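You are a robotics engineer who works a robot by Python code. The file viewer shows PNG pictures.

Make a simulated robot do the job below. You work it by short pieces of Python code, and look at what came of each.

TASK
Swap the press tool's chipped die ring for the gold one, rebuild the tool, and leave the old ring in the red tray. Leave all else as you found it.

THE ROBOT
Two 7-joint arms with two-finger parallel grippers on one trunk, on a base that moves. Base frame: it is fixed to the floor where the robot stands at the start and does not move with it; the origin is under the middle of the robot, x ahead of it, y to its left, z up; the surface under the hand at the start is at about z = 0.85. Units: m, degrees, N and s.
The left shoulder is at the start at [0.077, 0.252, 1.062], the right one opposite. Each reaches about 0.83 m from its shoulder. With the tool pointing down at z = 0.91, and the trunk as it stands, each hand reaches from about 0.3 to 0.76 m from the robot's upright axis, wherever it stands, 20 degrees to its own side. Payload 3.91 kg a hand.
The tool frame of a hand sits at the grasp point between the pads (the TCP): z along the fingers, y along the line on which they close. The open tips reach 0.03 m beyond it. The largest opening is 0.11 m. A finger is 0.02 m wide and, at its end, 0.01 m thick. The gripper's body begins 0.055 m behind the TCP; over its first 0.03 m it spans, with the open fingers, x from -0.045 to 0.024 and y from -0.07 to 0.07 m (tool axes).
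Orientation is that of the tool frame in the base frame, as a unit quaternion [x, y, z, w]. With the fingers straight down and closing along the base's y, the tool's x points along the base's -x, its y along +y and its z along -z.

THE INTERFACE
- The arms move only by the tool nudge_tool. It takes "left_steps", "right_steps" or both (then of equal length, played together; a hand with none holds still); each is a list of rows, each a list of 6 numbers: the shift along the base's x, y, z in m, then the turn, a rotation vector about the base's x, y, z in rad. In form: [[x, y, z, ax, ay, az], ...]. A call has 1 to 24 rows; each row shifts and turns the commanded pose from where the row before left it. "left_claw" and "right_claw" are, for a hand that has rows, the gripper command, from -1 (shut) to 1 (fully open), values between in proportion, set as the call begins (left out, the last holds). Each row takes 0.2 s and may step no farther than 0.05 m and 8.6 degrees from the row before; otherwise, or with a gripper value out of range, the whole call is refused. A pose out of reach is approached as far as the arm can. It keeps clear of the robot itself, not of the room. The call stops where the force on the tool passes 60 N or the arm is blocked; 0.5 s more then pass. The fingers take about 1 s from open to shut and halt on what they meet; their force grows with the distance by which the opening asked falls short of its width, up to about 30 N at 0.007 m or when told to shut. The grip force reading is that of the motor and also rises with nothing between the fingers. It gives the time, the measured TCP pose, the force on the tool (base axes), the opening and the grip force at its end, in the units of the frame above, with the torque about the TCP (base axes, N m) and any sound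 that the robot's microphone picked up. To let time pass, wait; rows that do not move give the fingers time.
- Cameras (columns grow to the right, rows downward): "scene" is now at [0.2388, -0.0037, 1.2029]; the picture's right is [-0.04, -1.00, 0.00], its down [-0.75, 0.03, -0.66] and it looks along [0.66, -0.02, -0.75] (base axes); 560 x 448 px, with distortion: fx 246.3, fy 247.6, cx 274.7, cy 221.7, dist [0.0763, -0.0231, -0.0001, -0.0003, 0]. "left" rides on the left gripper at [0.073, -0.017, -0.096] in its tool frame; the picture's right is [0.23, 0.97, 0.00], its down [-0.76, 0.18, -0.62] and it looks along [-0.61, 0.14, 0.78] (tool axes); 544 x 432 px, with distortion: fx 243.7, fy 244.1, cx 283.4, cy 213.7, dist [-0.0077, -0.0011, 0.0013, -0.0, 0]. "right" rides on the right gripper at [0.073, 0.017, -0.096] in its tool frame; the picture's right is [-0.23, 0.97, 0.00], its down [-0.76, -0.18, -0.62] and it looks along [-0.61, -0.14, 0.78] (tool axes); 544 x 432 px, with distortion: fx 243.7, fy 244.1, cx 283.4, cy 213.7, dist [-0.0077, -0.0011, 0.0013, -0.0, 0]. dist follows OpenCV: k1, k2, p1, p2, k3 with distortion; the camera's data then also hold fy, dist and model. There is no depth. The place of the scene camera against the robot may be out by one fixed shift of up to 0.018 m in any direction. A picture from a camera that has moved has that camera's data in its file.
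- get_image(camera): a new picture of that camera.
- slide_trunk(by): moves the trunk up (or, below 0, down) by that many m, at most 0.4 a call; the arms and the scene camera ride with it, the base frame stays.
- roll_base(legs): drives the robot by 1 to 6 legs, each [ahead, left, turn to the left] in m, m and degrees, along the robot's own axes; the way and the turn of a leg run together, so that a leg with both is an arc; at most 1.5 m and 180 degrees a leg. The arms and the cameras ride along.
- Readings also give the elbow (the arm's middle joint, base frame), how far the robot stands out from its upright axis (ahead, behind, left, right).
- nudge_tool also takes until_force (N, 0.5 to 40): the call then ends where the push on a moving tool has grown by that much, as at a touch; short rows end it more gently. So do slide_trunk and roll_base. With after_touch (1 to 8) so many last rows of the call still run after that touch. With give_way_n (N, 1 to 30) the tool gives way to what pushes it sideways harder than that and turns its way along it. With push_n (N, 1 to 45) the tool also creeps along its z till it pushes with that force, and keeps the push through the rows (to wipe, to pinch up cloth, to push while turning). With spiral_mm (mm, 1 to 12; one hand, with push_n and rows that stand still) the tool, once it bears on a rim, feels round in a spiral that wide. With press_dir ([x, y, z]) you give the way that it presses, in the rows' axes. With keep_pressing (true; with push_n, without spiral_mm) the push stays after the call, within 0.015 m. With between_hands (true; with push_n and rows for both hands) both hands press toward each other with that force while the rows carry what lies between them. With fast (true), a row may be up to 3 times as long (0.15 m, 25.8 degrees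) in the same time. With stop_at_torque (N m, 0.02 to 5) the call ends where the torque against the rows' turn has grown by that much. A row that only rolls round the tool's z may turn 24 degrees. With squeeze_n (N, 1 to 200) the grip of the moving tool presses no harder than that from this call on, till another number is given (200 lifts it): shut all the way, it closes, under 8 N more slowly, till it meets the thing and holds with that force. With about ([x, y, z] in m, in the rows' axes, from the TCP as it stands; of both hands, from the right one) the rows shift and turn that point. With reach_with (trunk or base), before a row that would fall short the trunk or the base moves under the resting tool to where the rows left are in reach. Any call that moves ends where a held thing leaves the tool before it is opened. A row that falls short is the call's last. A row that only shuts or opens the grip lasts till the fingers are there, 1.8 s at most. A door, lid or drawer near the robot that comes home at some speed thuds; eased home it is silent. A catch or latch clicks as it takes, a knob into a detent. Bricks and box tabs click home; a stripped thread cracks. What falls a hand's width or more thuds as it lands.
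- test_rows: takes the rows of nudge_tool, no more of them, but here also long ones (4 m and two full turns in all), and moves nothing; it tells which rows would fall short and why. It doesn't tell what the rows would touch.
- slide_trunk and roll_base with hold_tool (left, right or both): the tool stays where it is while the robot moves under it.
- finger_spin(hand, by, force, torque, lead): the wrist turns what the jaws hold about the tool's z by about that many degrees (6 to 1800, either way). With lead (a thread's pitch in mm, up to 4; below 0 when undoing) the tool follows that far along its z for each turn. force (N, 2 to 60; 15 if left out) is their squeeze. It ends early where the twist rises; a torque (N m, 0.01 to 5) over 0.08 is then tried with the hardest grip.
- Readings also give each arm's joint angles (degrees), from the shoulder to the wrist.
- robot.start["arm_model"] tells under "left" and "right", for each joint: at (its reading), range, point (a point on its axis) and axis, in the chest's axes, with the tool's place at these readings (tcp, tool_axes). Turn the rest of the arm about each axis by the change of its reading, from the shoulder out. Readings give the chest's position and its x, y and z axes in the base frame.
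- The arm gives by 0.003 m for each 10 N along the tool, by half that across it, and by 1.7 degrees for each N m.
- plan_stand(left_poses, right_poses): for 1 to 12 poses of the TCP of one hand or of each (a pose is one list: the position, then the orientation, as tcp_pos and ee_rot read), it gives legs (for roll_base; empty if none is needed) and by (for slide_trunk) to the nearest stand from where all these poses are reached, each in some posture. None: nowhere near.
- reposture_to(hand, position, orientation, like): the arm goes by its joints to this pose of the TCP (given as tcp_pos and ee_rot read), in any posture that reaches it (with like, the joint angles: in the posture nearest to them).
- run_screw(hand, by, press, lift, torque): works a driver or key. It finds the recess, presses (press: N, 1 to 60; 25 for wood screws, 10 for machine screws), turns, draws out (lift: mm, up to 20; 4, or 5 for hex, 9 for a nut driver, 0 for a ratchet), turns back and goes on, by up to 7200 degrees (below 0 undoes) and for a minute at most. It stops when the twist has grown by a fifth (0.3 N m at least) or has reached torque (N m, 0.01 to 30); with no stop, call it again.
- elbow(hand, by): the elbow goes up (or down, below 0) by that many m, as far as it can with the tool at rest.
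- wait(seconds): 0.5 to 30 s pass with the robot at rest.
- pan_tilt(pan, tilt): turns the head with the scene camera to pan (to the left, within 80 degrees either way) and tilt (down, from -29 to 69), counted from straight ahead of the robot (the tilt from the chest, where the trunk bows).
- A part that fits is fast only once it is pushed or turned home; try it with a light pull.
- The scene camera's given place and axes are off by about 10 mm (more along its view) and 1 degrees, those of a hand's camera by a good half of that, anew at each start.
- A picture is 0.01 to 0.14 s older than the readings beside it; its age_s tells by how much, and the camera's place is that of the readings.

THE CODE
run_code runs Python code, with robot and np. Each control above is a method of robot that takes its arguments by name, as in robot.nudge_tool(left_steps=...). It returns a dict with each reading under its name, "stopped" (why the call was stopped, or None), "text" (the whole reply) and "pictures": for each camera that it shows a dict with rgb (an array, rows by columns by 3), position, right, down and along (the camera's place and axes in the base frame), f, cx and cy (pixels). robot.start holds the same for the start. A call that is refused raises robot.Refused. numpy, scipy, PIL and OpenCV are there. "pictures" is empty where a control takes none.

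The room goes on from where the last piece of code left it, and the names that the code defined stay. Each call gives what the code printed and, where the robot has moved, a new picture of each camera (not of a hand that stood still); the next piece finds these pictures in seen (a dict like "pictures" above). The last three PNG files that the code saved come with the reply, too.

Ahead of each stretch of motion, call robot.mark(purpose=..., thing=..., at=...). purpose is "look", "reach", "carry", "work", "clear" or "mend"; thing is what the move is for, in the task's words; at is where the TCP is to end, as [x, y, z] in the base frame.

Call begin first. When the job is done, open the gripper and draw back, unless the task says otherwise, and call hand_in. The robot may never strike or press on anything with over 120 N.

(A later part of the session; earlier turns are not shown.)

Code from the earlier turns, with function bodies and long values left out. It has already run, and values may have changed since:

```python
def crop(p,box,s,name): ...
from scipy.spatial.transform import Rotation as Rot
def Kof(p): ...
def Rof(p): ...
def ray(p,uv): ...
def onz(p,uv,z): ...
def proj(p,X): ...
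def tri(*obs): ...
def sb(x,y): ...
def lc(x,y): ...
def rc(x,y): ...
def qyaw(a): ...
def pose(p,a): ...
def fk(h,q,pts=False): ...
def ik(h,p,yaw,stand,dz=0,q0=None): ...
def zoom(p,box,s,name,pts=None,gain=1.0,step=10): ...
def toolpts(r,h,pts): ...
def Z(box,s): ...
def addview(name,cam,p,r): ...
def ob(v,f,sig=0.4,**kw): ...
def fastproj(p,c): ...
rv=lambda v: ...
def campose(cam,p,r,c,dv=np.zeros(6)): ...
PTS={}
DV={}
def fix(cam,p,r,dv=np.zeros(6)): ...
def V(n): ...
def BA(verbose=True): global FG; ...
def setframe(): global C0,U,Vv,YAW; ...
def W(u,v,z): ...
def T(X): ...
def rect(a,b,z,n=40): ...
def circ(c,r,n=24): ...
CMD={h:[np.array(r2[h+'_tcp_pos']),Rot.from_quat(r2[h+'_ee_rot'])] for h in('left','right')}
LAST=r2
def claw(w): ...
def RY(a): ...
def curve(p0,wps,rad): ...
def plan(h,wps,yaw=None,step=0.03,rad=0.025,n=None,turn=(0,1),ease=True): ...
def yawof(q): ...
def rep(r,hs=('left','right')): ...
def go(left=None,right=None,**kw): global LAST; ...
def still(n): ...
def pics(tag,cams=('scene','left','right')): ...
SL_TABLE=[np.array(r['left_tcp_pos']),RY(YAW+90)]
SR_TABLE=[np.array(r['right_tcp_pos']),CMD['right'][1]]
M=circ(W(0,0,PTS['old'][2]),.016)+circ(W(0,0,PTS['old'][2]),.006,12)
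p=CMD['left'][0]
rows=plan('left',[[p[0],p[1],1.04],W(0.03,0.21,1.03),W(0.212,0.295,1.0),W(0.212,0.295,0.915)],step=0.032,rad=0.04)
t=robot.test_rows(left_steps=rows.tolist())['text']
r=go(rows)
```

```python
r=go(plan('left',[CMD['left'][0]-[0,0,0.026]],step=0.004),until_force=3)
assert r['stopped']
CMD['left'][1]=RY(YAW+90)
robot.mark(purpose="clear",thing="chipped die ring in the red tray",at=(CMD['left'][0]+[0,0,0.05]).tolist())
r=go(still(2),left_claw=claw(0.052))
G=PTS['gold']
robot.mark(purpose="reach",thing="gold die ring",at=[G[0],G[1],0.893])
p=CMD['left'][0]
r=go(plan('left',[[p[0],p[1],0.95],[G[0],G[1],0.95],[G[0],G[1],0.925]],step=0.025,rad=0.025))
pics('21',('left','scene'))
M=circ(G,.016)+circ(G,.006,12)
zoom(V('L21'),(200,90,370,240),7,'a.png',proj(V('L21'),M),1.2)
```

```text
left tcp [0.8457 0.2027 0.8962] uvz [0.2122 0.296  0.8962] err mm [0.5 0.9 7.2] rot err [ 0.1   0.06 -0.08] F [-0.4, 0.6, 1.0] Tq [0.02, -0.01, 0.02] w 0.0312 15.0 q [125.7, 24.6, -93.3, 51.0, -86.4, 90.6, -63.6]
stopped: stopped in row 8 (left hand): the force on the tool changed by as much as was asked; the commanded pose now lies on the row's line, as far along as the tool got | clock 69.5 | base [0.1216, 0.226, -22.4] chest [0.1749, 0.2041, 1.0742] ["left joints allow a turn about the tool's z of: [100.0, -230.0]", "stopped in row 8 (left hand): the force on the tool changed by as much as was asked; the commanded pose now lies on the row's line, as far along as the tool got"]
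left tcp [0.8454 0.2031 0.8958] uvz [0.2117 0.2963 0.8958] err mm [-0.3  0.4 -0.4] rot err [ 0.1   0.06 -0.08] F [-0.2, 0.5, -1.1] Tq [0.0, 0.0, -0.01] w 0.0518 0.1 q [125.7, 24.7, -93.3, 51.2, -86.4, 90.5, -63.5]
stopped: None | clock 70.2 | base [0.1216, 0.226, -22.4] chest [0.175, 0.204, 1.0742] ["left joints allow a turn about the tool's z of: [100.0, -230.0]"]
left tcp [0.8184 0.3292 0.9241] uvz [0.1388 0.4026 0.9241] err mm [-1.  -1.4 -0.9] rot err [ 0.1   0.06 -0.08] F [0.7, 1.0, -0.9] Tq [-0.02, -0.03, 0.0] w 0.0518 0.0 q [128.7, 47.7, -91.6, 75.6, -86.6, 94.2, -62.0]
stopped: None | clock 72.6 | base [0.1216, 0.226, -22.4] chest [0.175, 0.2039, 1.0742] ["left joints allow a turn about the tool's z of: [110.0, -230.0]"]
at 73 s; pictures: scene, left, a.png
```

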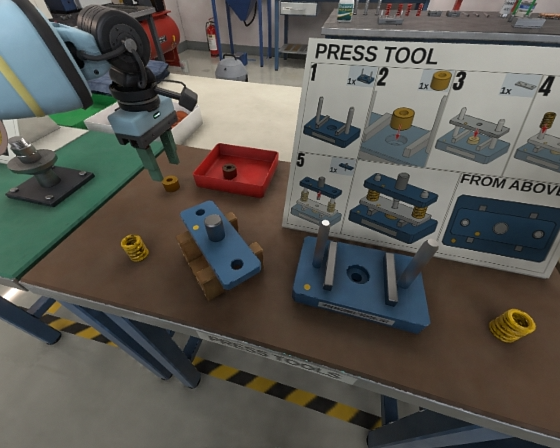

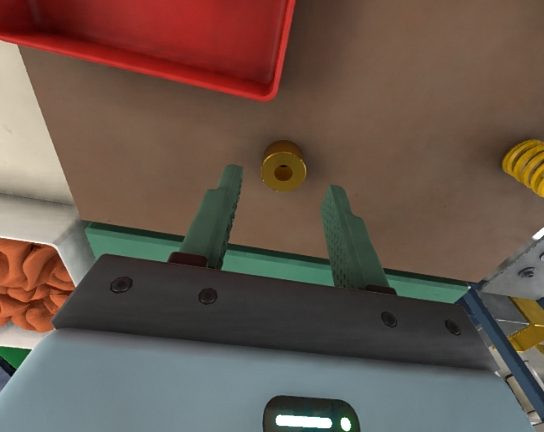

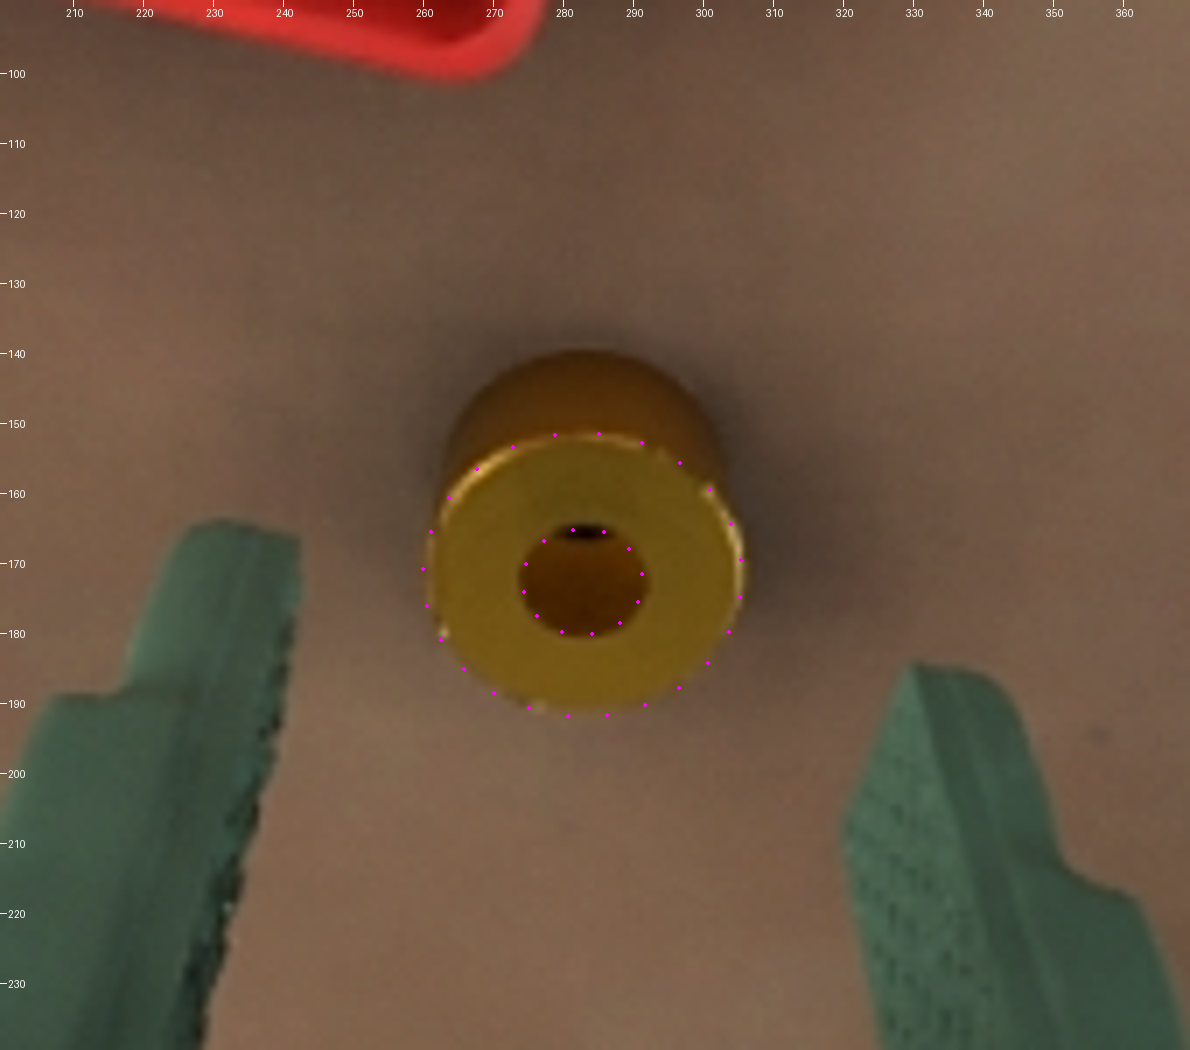

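```python
ob('L21',Z((200,90),7),0.3,gold=(584,580))
sd=BA(False); setframe(); G=PTS['gold']; print(G,C0,PTS['old'])
CMD['left'][0]=CMD['left'][0]+np.array([-0.0008,-0.001,-0.0007])
r=go(plan('left',[[G[0],G[1],0.8928]],step=0.012))
r=go(still(3),left_claw=-1,squeeze_n=200)
pics('22',('left',))
GOLD_meas=np.array(LAST['left_tcp_pos'])
zoom(V('L22'),(200,110,370,260),7,'a.png',None,1.2)
```

```text
[0.8192 0.3304 0.8722] [0.5369 0.0096 0.9717] [0.5366 0.0095 0.8899]
left tcp [0.8204 0.3289 0.8934] uvz [0.1408 0.4031 0.8934] err mm [ 1.2 -1.5  0.6] rot err [ 0.19  0.13 -0.08] F [-0.3, -0.1, 0.6] Tq [0.0, -0.05, 0.04] w 0.0518 0.0 q [125.6, 47.9, -92.1, 75.7, -87.9, 91.0, -62.1]
stopped: None | clock 73.6 | base [0.1216, 0.226, -22.4] chest [0.1751, 0.204, 1.0742] ["left joints allow a turn about the tool's z of: [110.0, -230.0]"]
left tcp [0.8191 0.33   0.8936] uvz [0.1391 0.4036 0.8936] err mm [-0.1 -0.4  0.8] rot err [ 0.    0.   -0.08] F [0.2, 0.3, 0.8] Tq [-0.01, -0.03, -0.03] w 0.0313 30.1 q [125.6, 48.0, -92.0, 75.9, -87.9, 91.1, -62.1]
stopped: None | clock 74.8 | base [0.1216, 0.226, -22.4] chest [0.1749, 0.2039, 1.0742] ["left joints allow a turn about the tool's z of: [110.0, -230.0]"]
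at 75 s; pictures: scene, left, a.png
```

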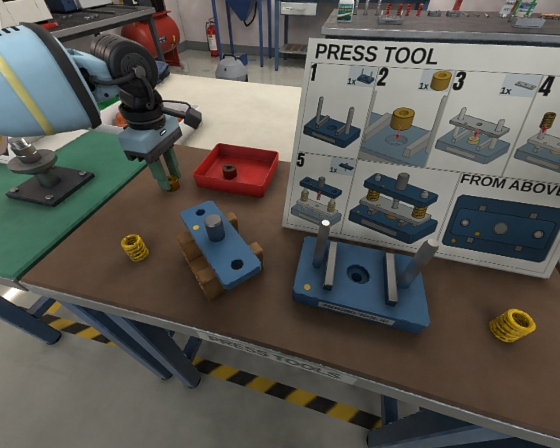

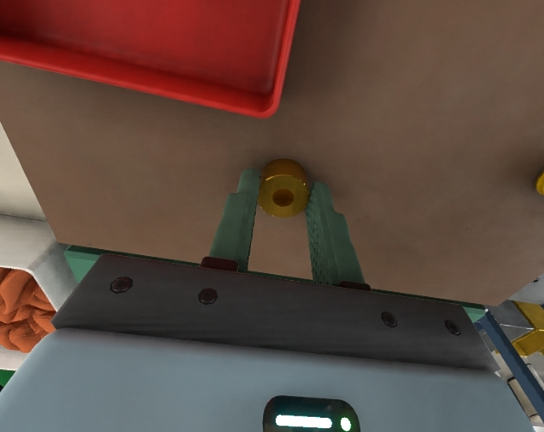

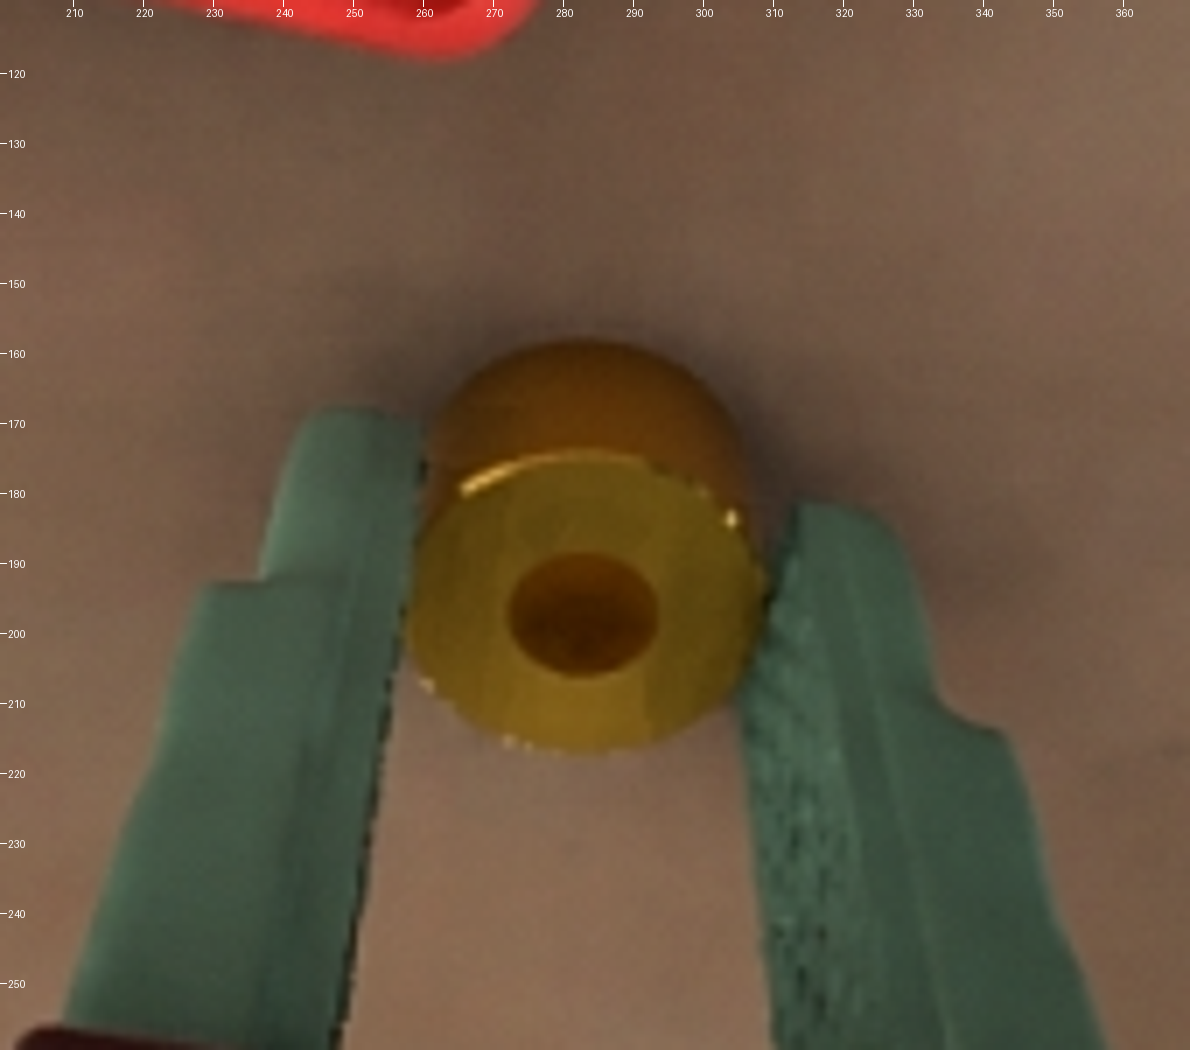

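```python
robot.mark(purpose="carry",thing="gold die ring, into the pocket",at=W(0,0,0.911).tolist())
p=CMD['left'][0]; tgt=W(-0.0002,-0.0002,0.928)
rows=plan('left',[[p[0],p[1],0.99],W(0.02,0.20,1.04),W(0,0,1.04),tgt],step=0.032,rad=0.035)
t=robot.test_rows(left_steps=rows.tolist())['text']; print(len(rows),t)
for x in np.cumsum(rows[:,:3],0)+p: print(T(x),end=' ')
assert 'every row' in t
r=go(rows)
pics('23',('left',))
M=circ(W(0,0,PTS['dB'][2]),.0175,48)+circ(PTS['pR'],.0055,24)+circ(PTS['dB'],.004,12)
zoom(V('L23'),(220,100,390,280),6,'a.png',proj(V('L23'),M),1.4)
```

```text
21 every row is in reach
[0.1391 0.4041 0.9072] [0.1391 0.4041 0.9344] [0.1386 0.4031 0.9663] [0.1296 0.3878 0.9916] [0.1142 0.3613 1.0005] [0.0984 0.3343 1.0071] [0.0826 0.3073 1.0137] [0.0668 0.2803 1.0203] [0.0511 0.2532 1.027 ] [0.0354 0.2262 1.0335] [0.023  0.1971 1.0383] [0.0166 0.1659 1.04  ] [0.0134 0.1341 1.04  ] [0.0102 0.1022 1.04  ] [0.007  0.0704 1.04  ] [0.0039 0.0386 1.04  ] [0.0009 0.0089 1.0313] [-0.0001 -0.0001  1.0016] [-0.0001 -0.0001  0.9696] [-0.0002 -0.0002  0.9424] [-0.0002 -0.0002  0.928 ] left tcp [0.5372 0.0093 0.9261] uvz [ 0.0004 -0.0002  0.9261] err mm [ 0.6 -0.2 -1.9] rot err [ 0.1   0.06 -0.08] F [-0.5, 0.1, -0.8] Tq [0.01, 0.0, 0.01] w 0.0313 30.1 q [132.1, 6.6, -93.0, 90.7, -80.0, 88.1, -6.3]
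stopped: None | clock 79.6 | base [0.1216, 0.226, -22.4] chest [0.1767, 0.2038, 1.0756] ["left joints allow a turn about the tool's z of: [160.0, -200.0]"]
at 80 s; pictures: scene, left, a.png
```

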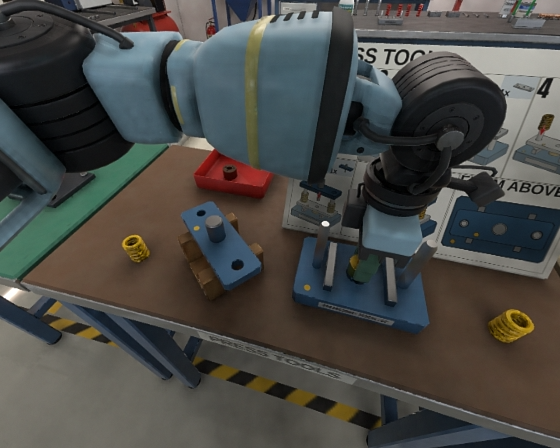

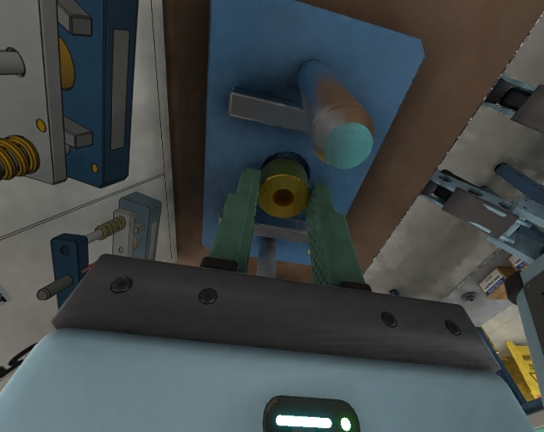

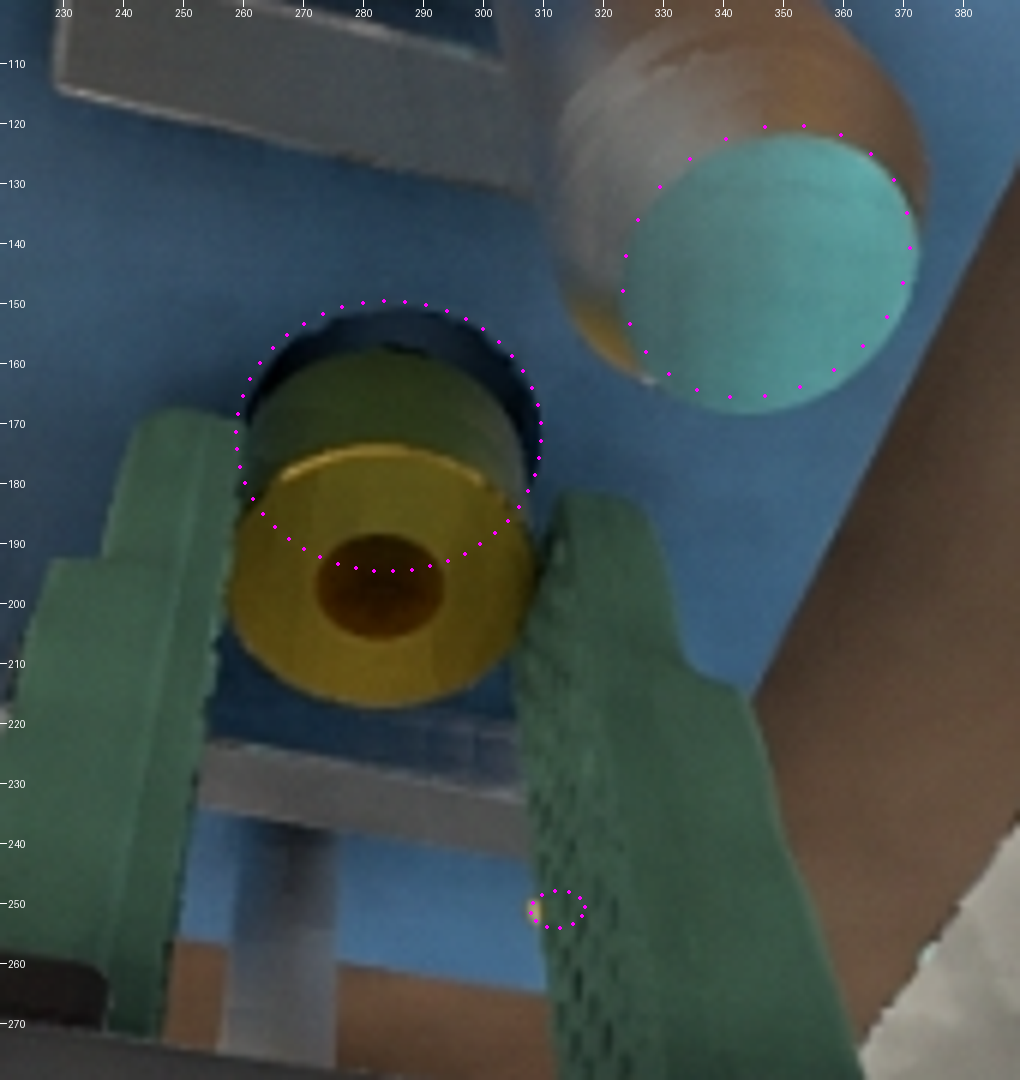

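```python
rows=np.zeros((9,6)); rows[:,2]=-0.0022; rows[0,:3]+=-0.0007*U
r=go(rows,until_force=8)
pics('24',('left',))
zoom(V('L24'),(200,110,370,260),7,'a.png',None,1.4)
```

```text
left tcp [0.5361 0.0089 0.9112] uvz [-0.0005 -0.001   0.9112] err mm [ 0.1 -0.9  3. ] rot err [-0.1  -0.06 -0.08] F [-1.1, -1.8, 1.5] Tq [-0.06, 0.04, -0.01] w 0.0313 30.1 q [130.7, 6.6, -93.9, 91.3, -81.5, 86.9, -5.8]
stopped: stopped in row 9 (left hand): the force on the tool changed by as much as was asked; the commanded pose now lies on the row's line, as far along as the tool got | clock 82.3 | base [0.1216, 0.226, -22.4] chest [0.1765, 0.2037, 1.0756] ["left joints allow a turn about the tool's z of: [160.0, -180.0]", "stopped in row 9 (left hand): the force on the tool changed by as much as was asked; the commanded pose now lies on the row's line, as far along as the tool got"]
at 82 s; pictures: scene, left, a.png
```

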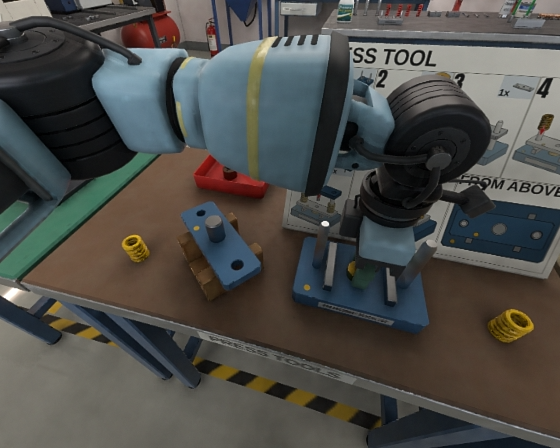

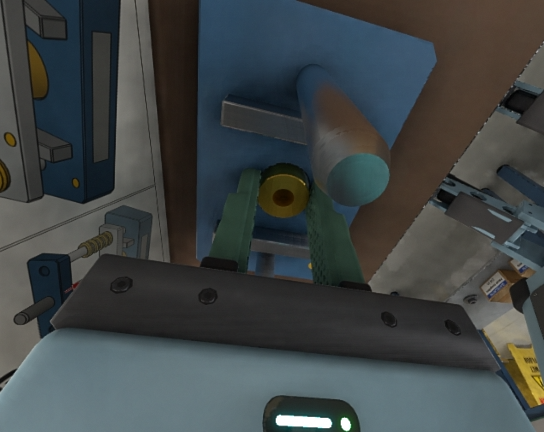

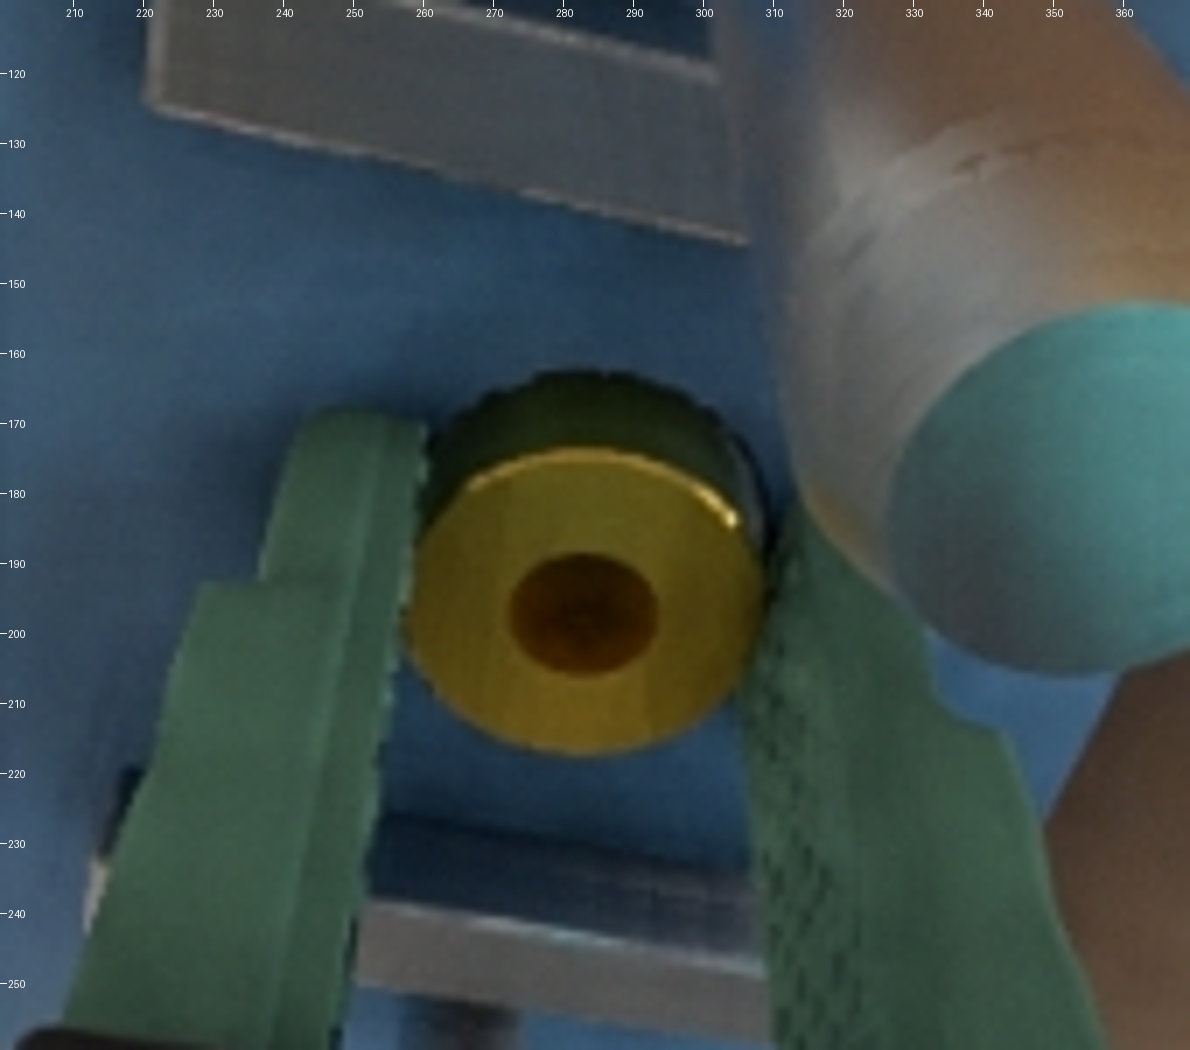

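```python
robot.mark(purpose="clear",thing="gold die ring in the base",at=W(0,0,1.02).tolist())
r=go(still(2),left_claw=claw(0.05))
pics('25',('left',))
CMD['right']=[np.array(LAST['right_tcp_pos']),Rot.from_quat(LAST['right_ee_rot'])]
p=CMD['left'][0]; s=SL_TABLE[0]
lr=plan('left',[[p[0],p[1],1.025],[s[0],s[1],1.015],[s[0],s[1],0.96]],YAW+90,step=0.032,rad=0.03)
tg=np.array([0.5367,0.0096,1.006])
rr=np.r_[still(7),plan('right',[[tg[0],tg[1],1.022],tg],Rot.from_rotvec(np.radians([0.0,0.0,0.1]))*RY(YAW-90),n=len(lr)-5,rad=0.02)]
lr=np.r_[lr,still(2)]
A=np.cumsum(lr[:,:3],0)+p; B=np.cumsum(rr[:,:3],0)+CMD['right'][0]
print([round(T(a)[1]-T(b)[1],2) for a,b in zip(A,B)], [T(b)[1:] for b in B[7:]])
t=robot.test_rows(left_steps=lr.tolist(),right_steps=rr.tolist())['text']; print(len(lr),t)
assert 'every row' in t
robot.mark(purpose="carry",thing="stripper plate, back onto the pillars",at=W(0,0,0.918).tolist())
r=go(lr,rr)
pics('26')
M=circ(PTS['pL'],.0047,16)
zoom(V('R26'),(130,0,410,280),4,'a.png',proj(V('R26'),M),1.2)
zoom(V('S26'),(280,160,470,340),6,'b.png',None,1.4)
```

```text
left tcp [0.537  0.0097 0.9108] uvz [0.0001 0.0001 0.9108] err mm [ 0.9  0.8 -0.4] rot err [ 0.03  0.16 -0.  ] F [-0.4, 0.8, -0.5] Tq [0.03, -0.02, -0.02] w 0.05 0.1 q [130.6, 6.7, -93.9, 91.4, -81.5, 86.9, -5.8]
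stopped: None | clock 83.0 | base [0.1216, 0.226, -22.4] chest [0.1767, 0.2038, 1.0756] ["left joints allow a turn about the tool's z of: [160.0, -180.0]"]
[np.float64(0.26), np.float64(0.26), np.float64(0.26), np.float64(0.26), np.float64(0.29), np.float64(0.32), np.float64(0.35), np.float64(0.37), np.float64(0.38), np.float64(0.39), np.float64(0.4), np.float64(0.4), np.float64(0.41), np.float64(0.42), np.float64(0.42), np.float64(0.43), np.float64(0.4), np.float64(0.38), np.float64(0.36), np.float64(0.36)] [array([-0.25  ,  1.0212]), array([-0.2302,  1.0213]), array([-0.2069,  1.0214]), array([-0.1835,  1.0214]), array([-0.1602,  1.0215]), array([-0.1369,  1.0216]), array([-0.1136,  1.0217]), array([-0.0902,  1.0217]), array([-0.0669,  1.0218]), array([-0.0436,  1.0219]), array([-0.0202,  1.0219]), array([-0.0023,  1.0161]), array([-0.0001,  1.006 ])]
20 every row is in reach
left tcp [0.6369 0.3618 0.9602] uvz [-0.0415  0.3637  0.9602] err mm [-1.5  3.9  0.2] rot err [-0.1  -0.06 -0.07] F [0.6, 0.0, 0.0] Tq [0.01, 0.0, -0.03] w 0.05 0.0 q [132.2, 68.1, -85.9, 121.3, -79.6, 99.5, -35.8]
right tcp [0.5357 0.0099 1.006 ] uvz [-0.0012 -0.0002  1.006 ] err mm [-1.   0.3  0. ] rot err [ 0.16 -0.03  0.08] F [-0.8, -0.1, -6.6] Tq [-0.03, -0.03, -0.02] w 0.054 29.5 q [136.0, 19.9, -84.4, 98.9, -75.3, 97.8, -9.4]
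stopped: None | clock 87.4 | base [0.1216, 0.226, -22.4] chest [0.1768, 0.2038, 1.0752] ["left joints allow a turn about the tool's z of: [130.0, -210.0]", "right joints allow a turn about the tool's z of: [200.0, -160.0]"]
at 87 s; pictures: scene, right, left, a.png, b.png
```

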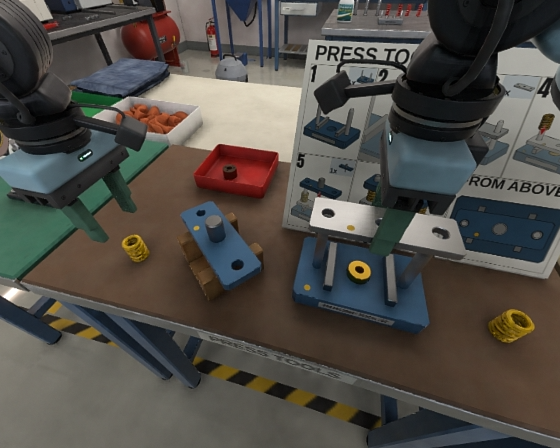

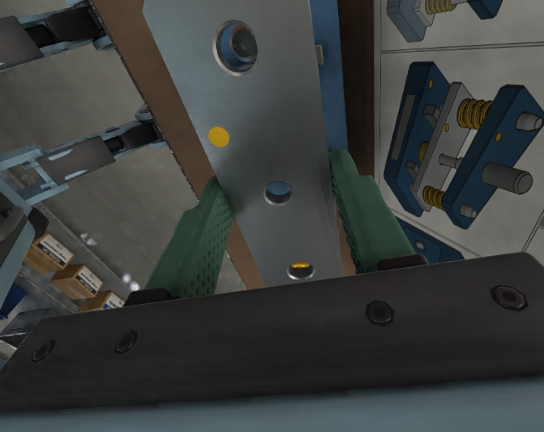

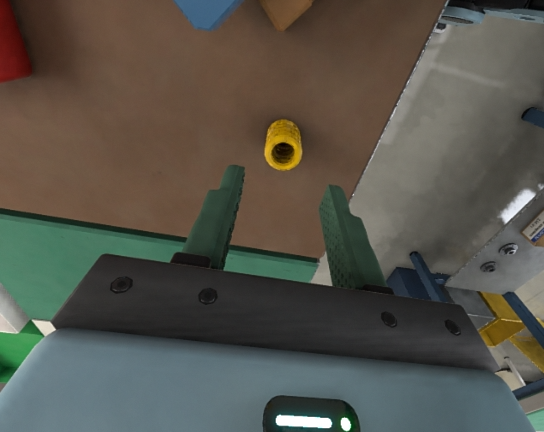

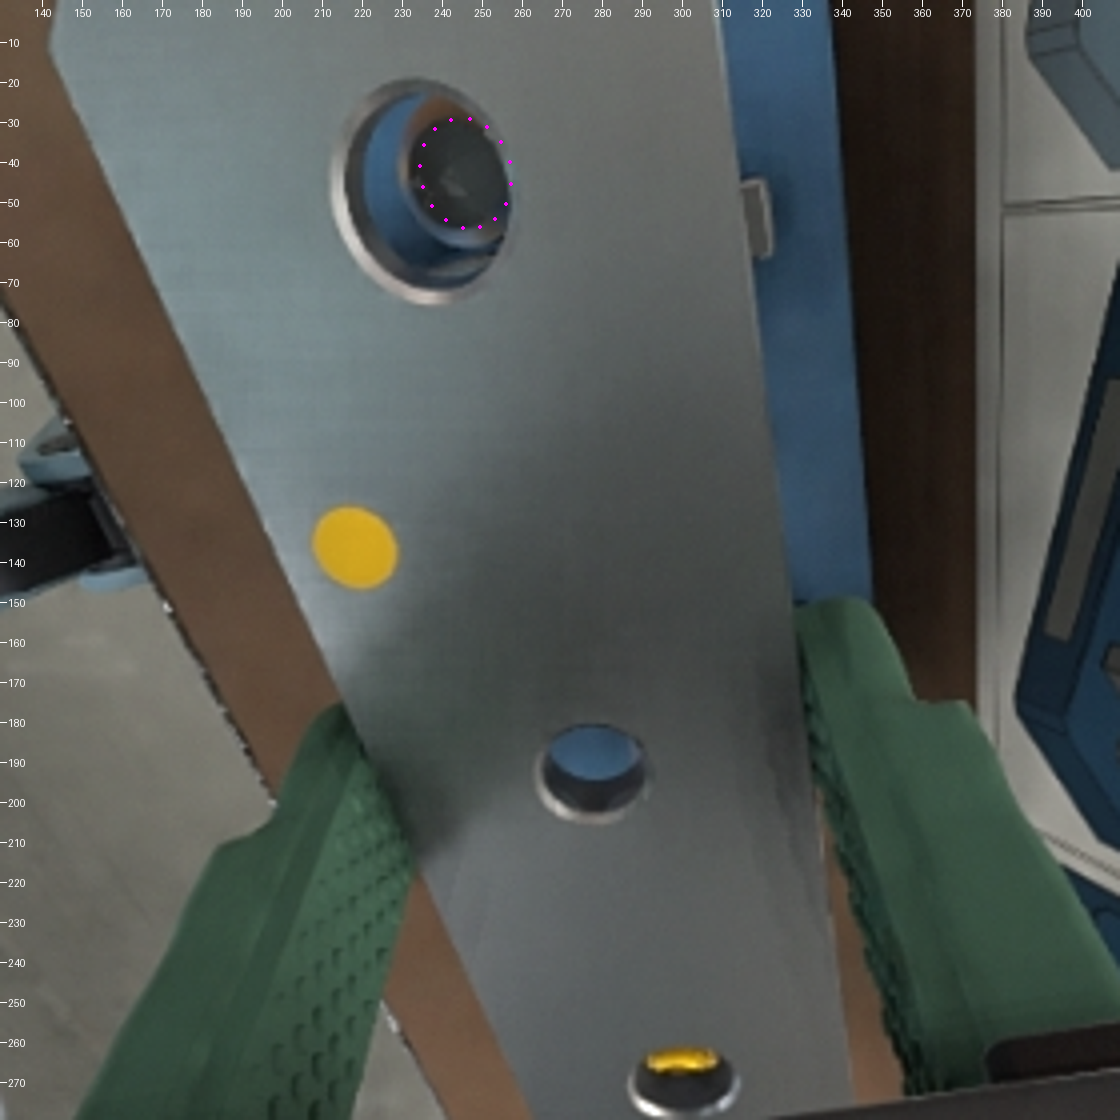

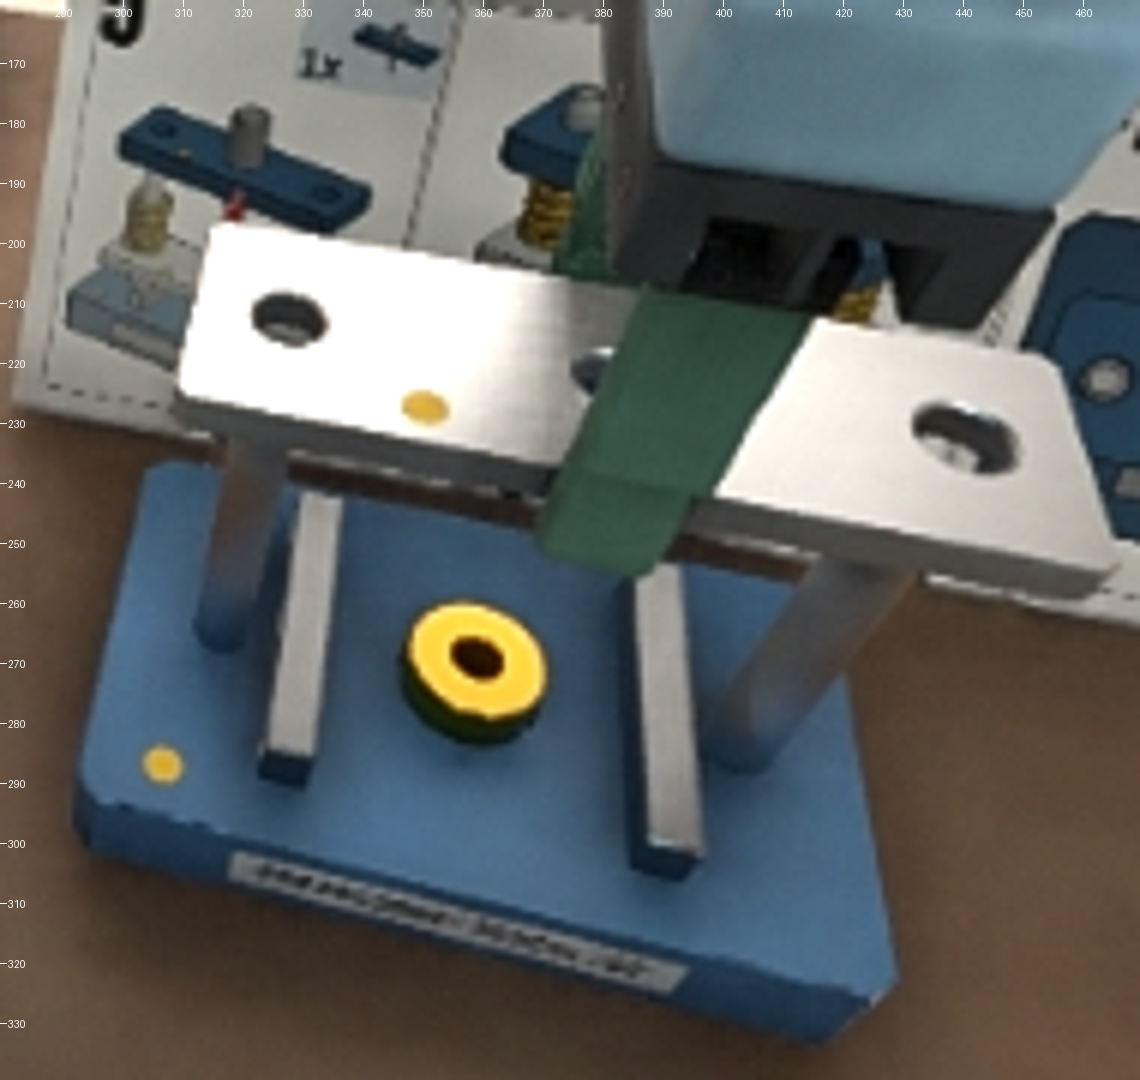

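```python
rows=np.zeros((16,6)); rows[:,2]=[-0.003]+[-0.004]*5+[-0.01]*6+[-0.003]*4; rows[0,:3]+=0.0005*U
print(rows[:,2].sum())
r=go(None,rows,until_force=10)
pics('27',('right','scene'))
zoom(V('R27'),(130,0,410,280),4,'a.png',None,1.2)
```

```text
-0.095
right tcp [0.5375 0.0094 0.9187] uvz [0.0006 0.     0.9187] err mm [ 0.3 -0.   7.7] rot err [0.25 0.03 0.08] F [-0.4, -0.2, -4.1] Tq [0.12, 0.02, 0.03] w 0.054 30.2 q [128.9, 20.9, -90.2, 102.9, -83.3, 90.5, -8.0]
stopped: stopped in row 16 (right hand): the force on the tool changed by as much as was asked; the commanded pose now lies on the row's line, as far along as the tool got | clock 92.4 | base [0.1216, 0.226, -22.4] chest [0.1756, 0.2038, 1.0741] ["right joints allow a turn about the tool's z of: [180.0, -160.0]", "stopped in row 16 (right hand): the force on the tool changed by as much as was asked; the commanded pose now lies on the row's line, as far along as the tool got"]
at 92 s; pictures: scene, right, a.png
```

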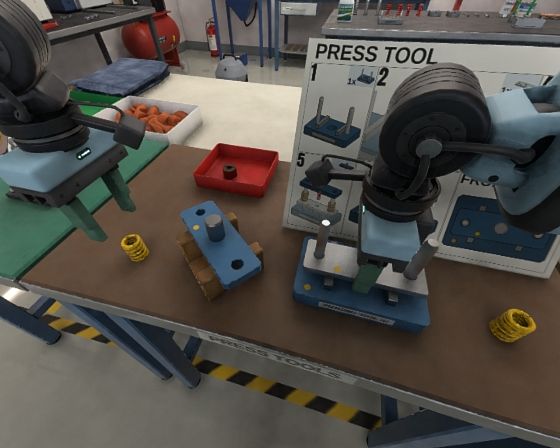

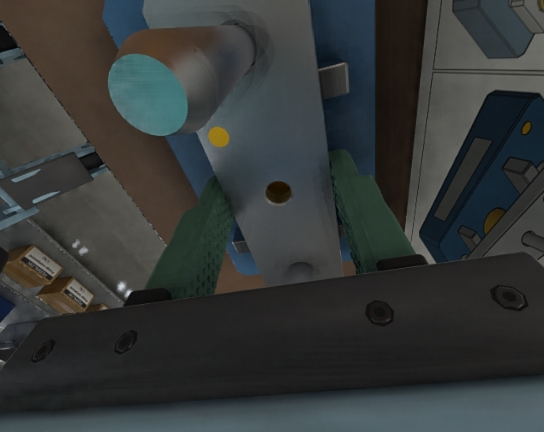

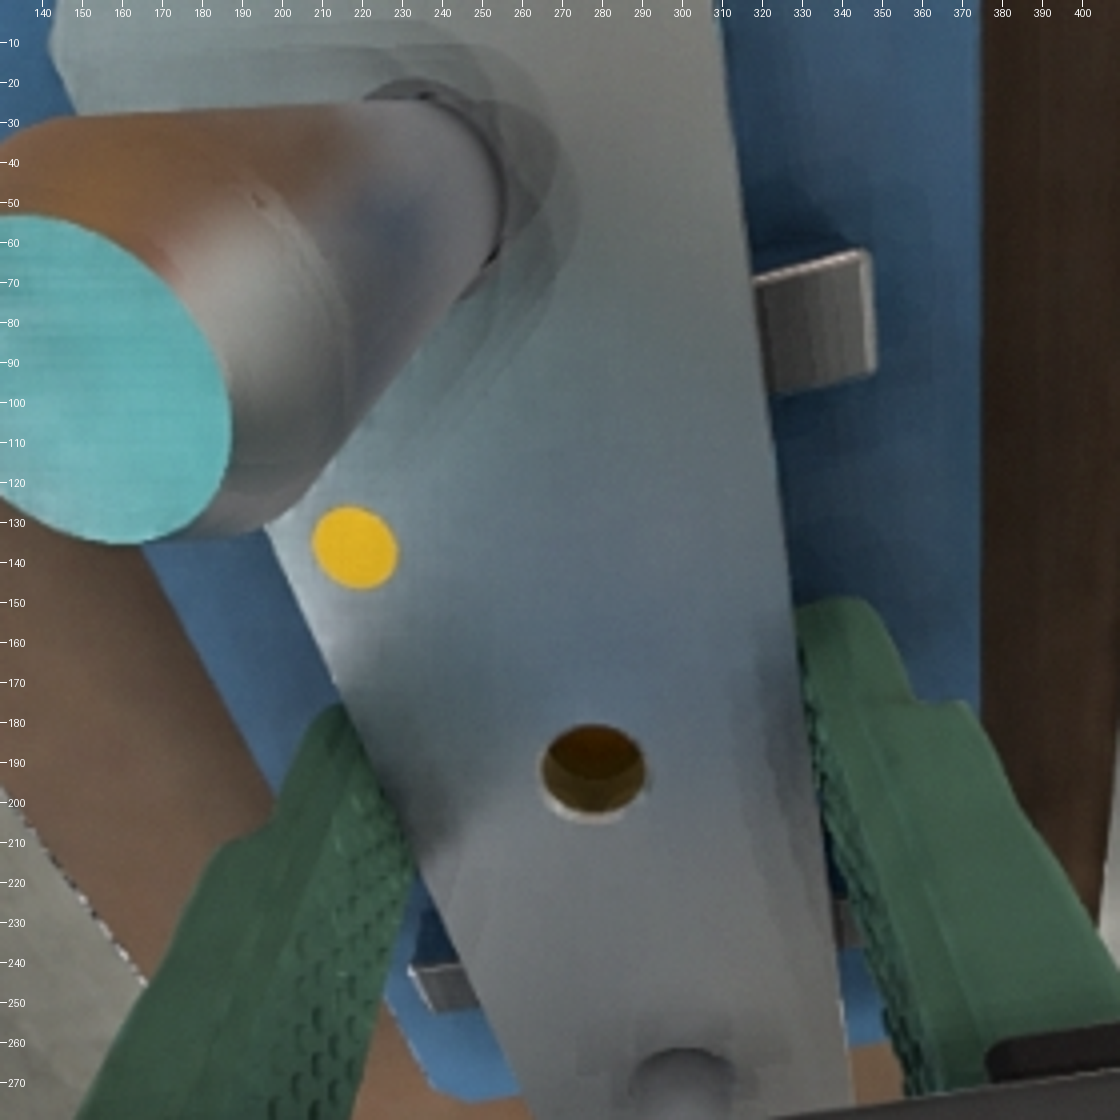

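```python
CMD['left']=[np.array(LAST['left_tcp_pos']),Rot.from_quat(LAST['left_ee_rot'])]
robot.mark(purpose="clear",thing="stripper plate on the pillars",at=W(0,0,1.02).tolist())
r=go(None,still(2),right_claw=claw(0.07))
robot.mark(purpose="reach",thing="the two springs on the bench",at=SL_TABLE[0].tolist())
p=CMD['right'][0]; s=SR_TABLE[0]
rr=plan('right',[[p[0],p[1],1.02],[s[0],s[1],1.02],[s[0],s[1],0.945]],YAW-90,step=0.03,rad=0.03)
lr=plan('left',[SL_TABLE[0]+[0,0,0.03],SL_TABLE[0]],YAW+90,n=len(rr)-4,rad=0.015)
r=go(np.r_[still(4),lr],rr)
pics('28')
zoom(V('L28'),(200,100,380,280),6,'a.png',None,1.2)
zoom(V('R28'),(190,70,370,250),6,'b.png',proj(V('R28'),circ([s[0],s[1],0.888],.014)),1.4)
```

```text
right tcp [0.5376 0.0094 0.9189] uvz [0.0007 0.     0.9189] err mm [0.1 0.  0.2] rot err [0. 0. 0.] F [-0.7, -0.5, -0.3] Tq [-0.01, -0.01, -0.01] w 0.0698 0.0 q [128.9, 20.9, -90.2, 102.9, -83.3, 90.5, -8.1]
stopped: None | clock 93.2 | base [0.1216, 0.226, -22.4] chest [0.1754, 0.2038, 1.0742] ["right joints allow a turn about the tool's z of: [180.0, -160.0]"]
left tcp [0.6368 0.3568 0.8906] uvz [-0.0397  0.3591  0.8906] err mm [-1.6 -1.1  0. ] rot err [-0.06  0.1  -0.07] F [0.5, 0.4, 0.2] Tq [-0.01, -0.02, 0.0] w 0.05 0.2 q [123.6, 68.5, -89.5, 123.1, -88.3, 91.4, -35.4]
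right tcp [ 0.4447 -0.1588  0.946 ] uvz [-0.0212 -0.1908  0.946 ] err mm [ 0. -1.  1.] rot err [-0.25 -0.03  0.08] F [-0.1, -0.6, -0.3] Tq [-0.02, -0.02, 0.01] w 0.0698 0.0 q [127.6, 53.0, -84.4, 119.2, -82.2, 97.3, -23.3]
stopped: None | clock 96.2 | base [0.1216, 0.226, -22.4] chest [0.175, 0.2031, 1.0772] ["left joints allow a turn about the tool's z of: [130.0, -200.0]", "right joints allow a turn about the tool's z of: [190.0, -150.0]"]
at 96 s; pictures: scene, right, left, a.png, b.png
```

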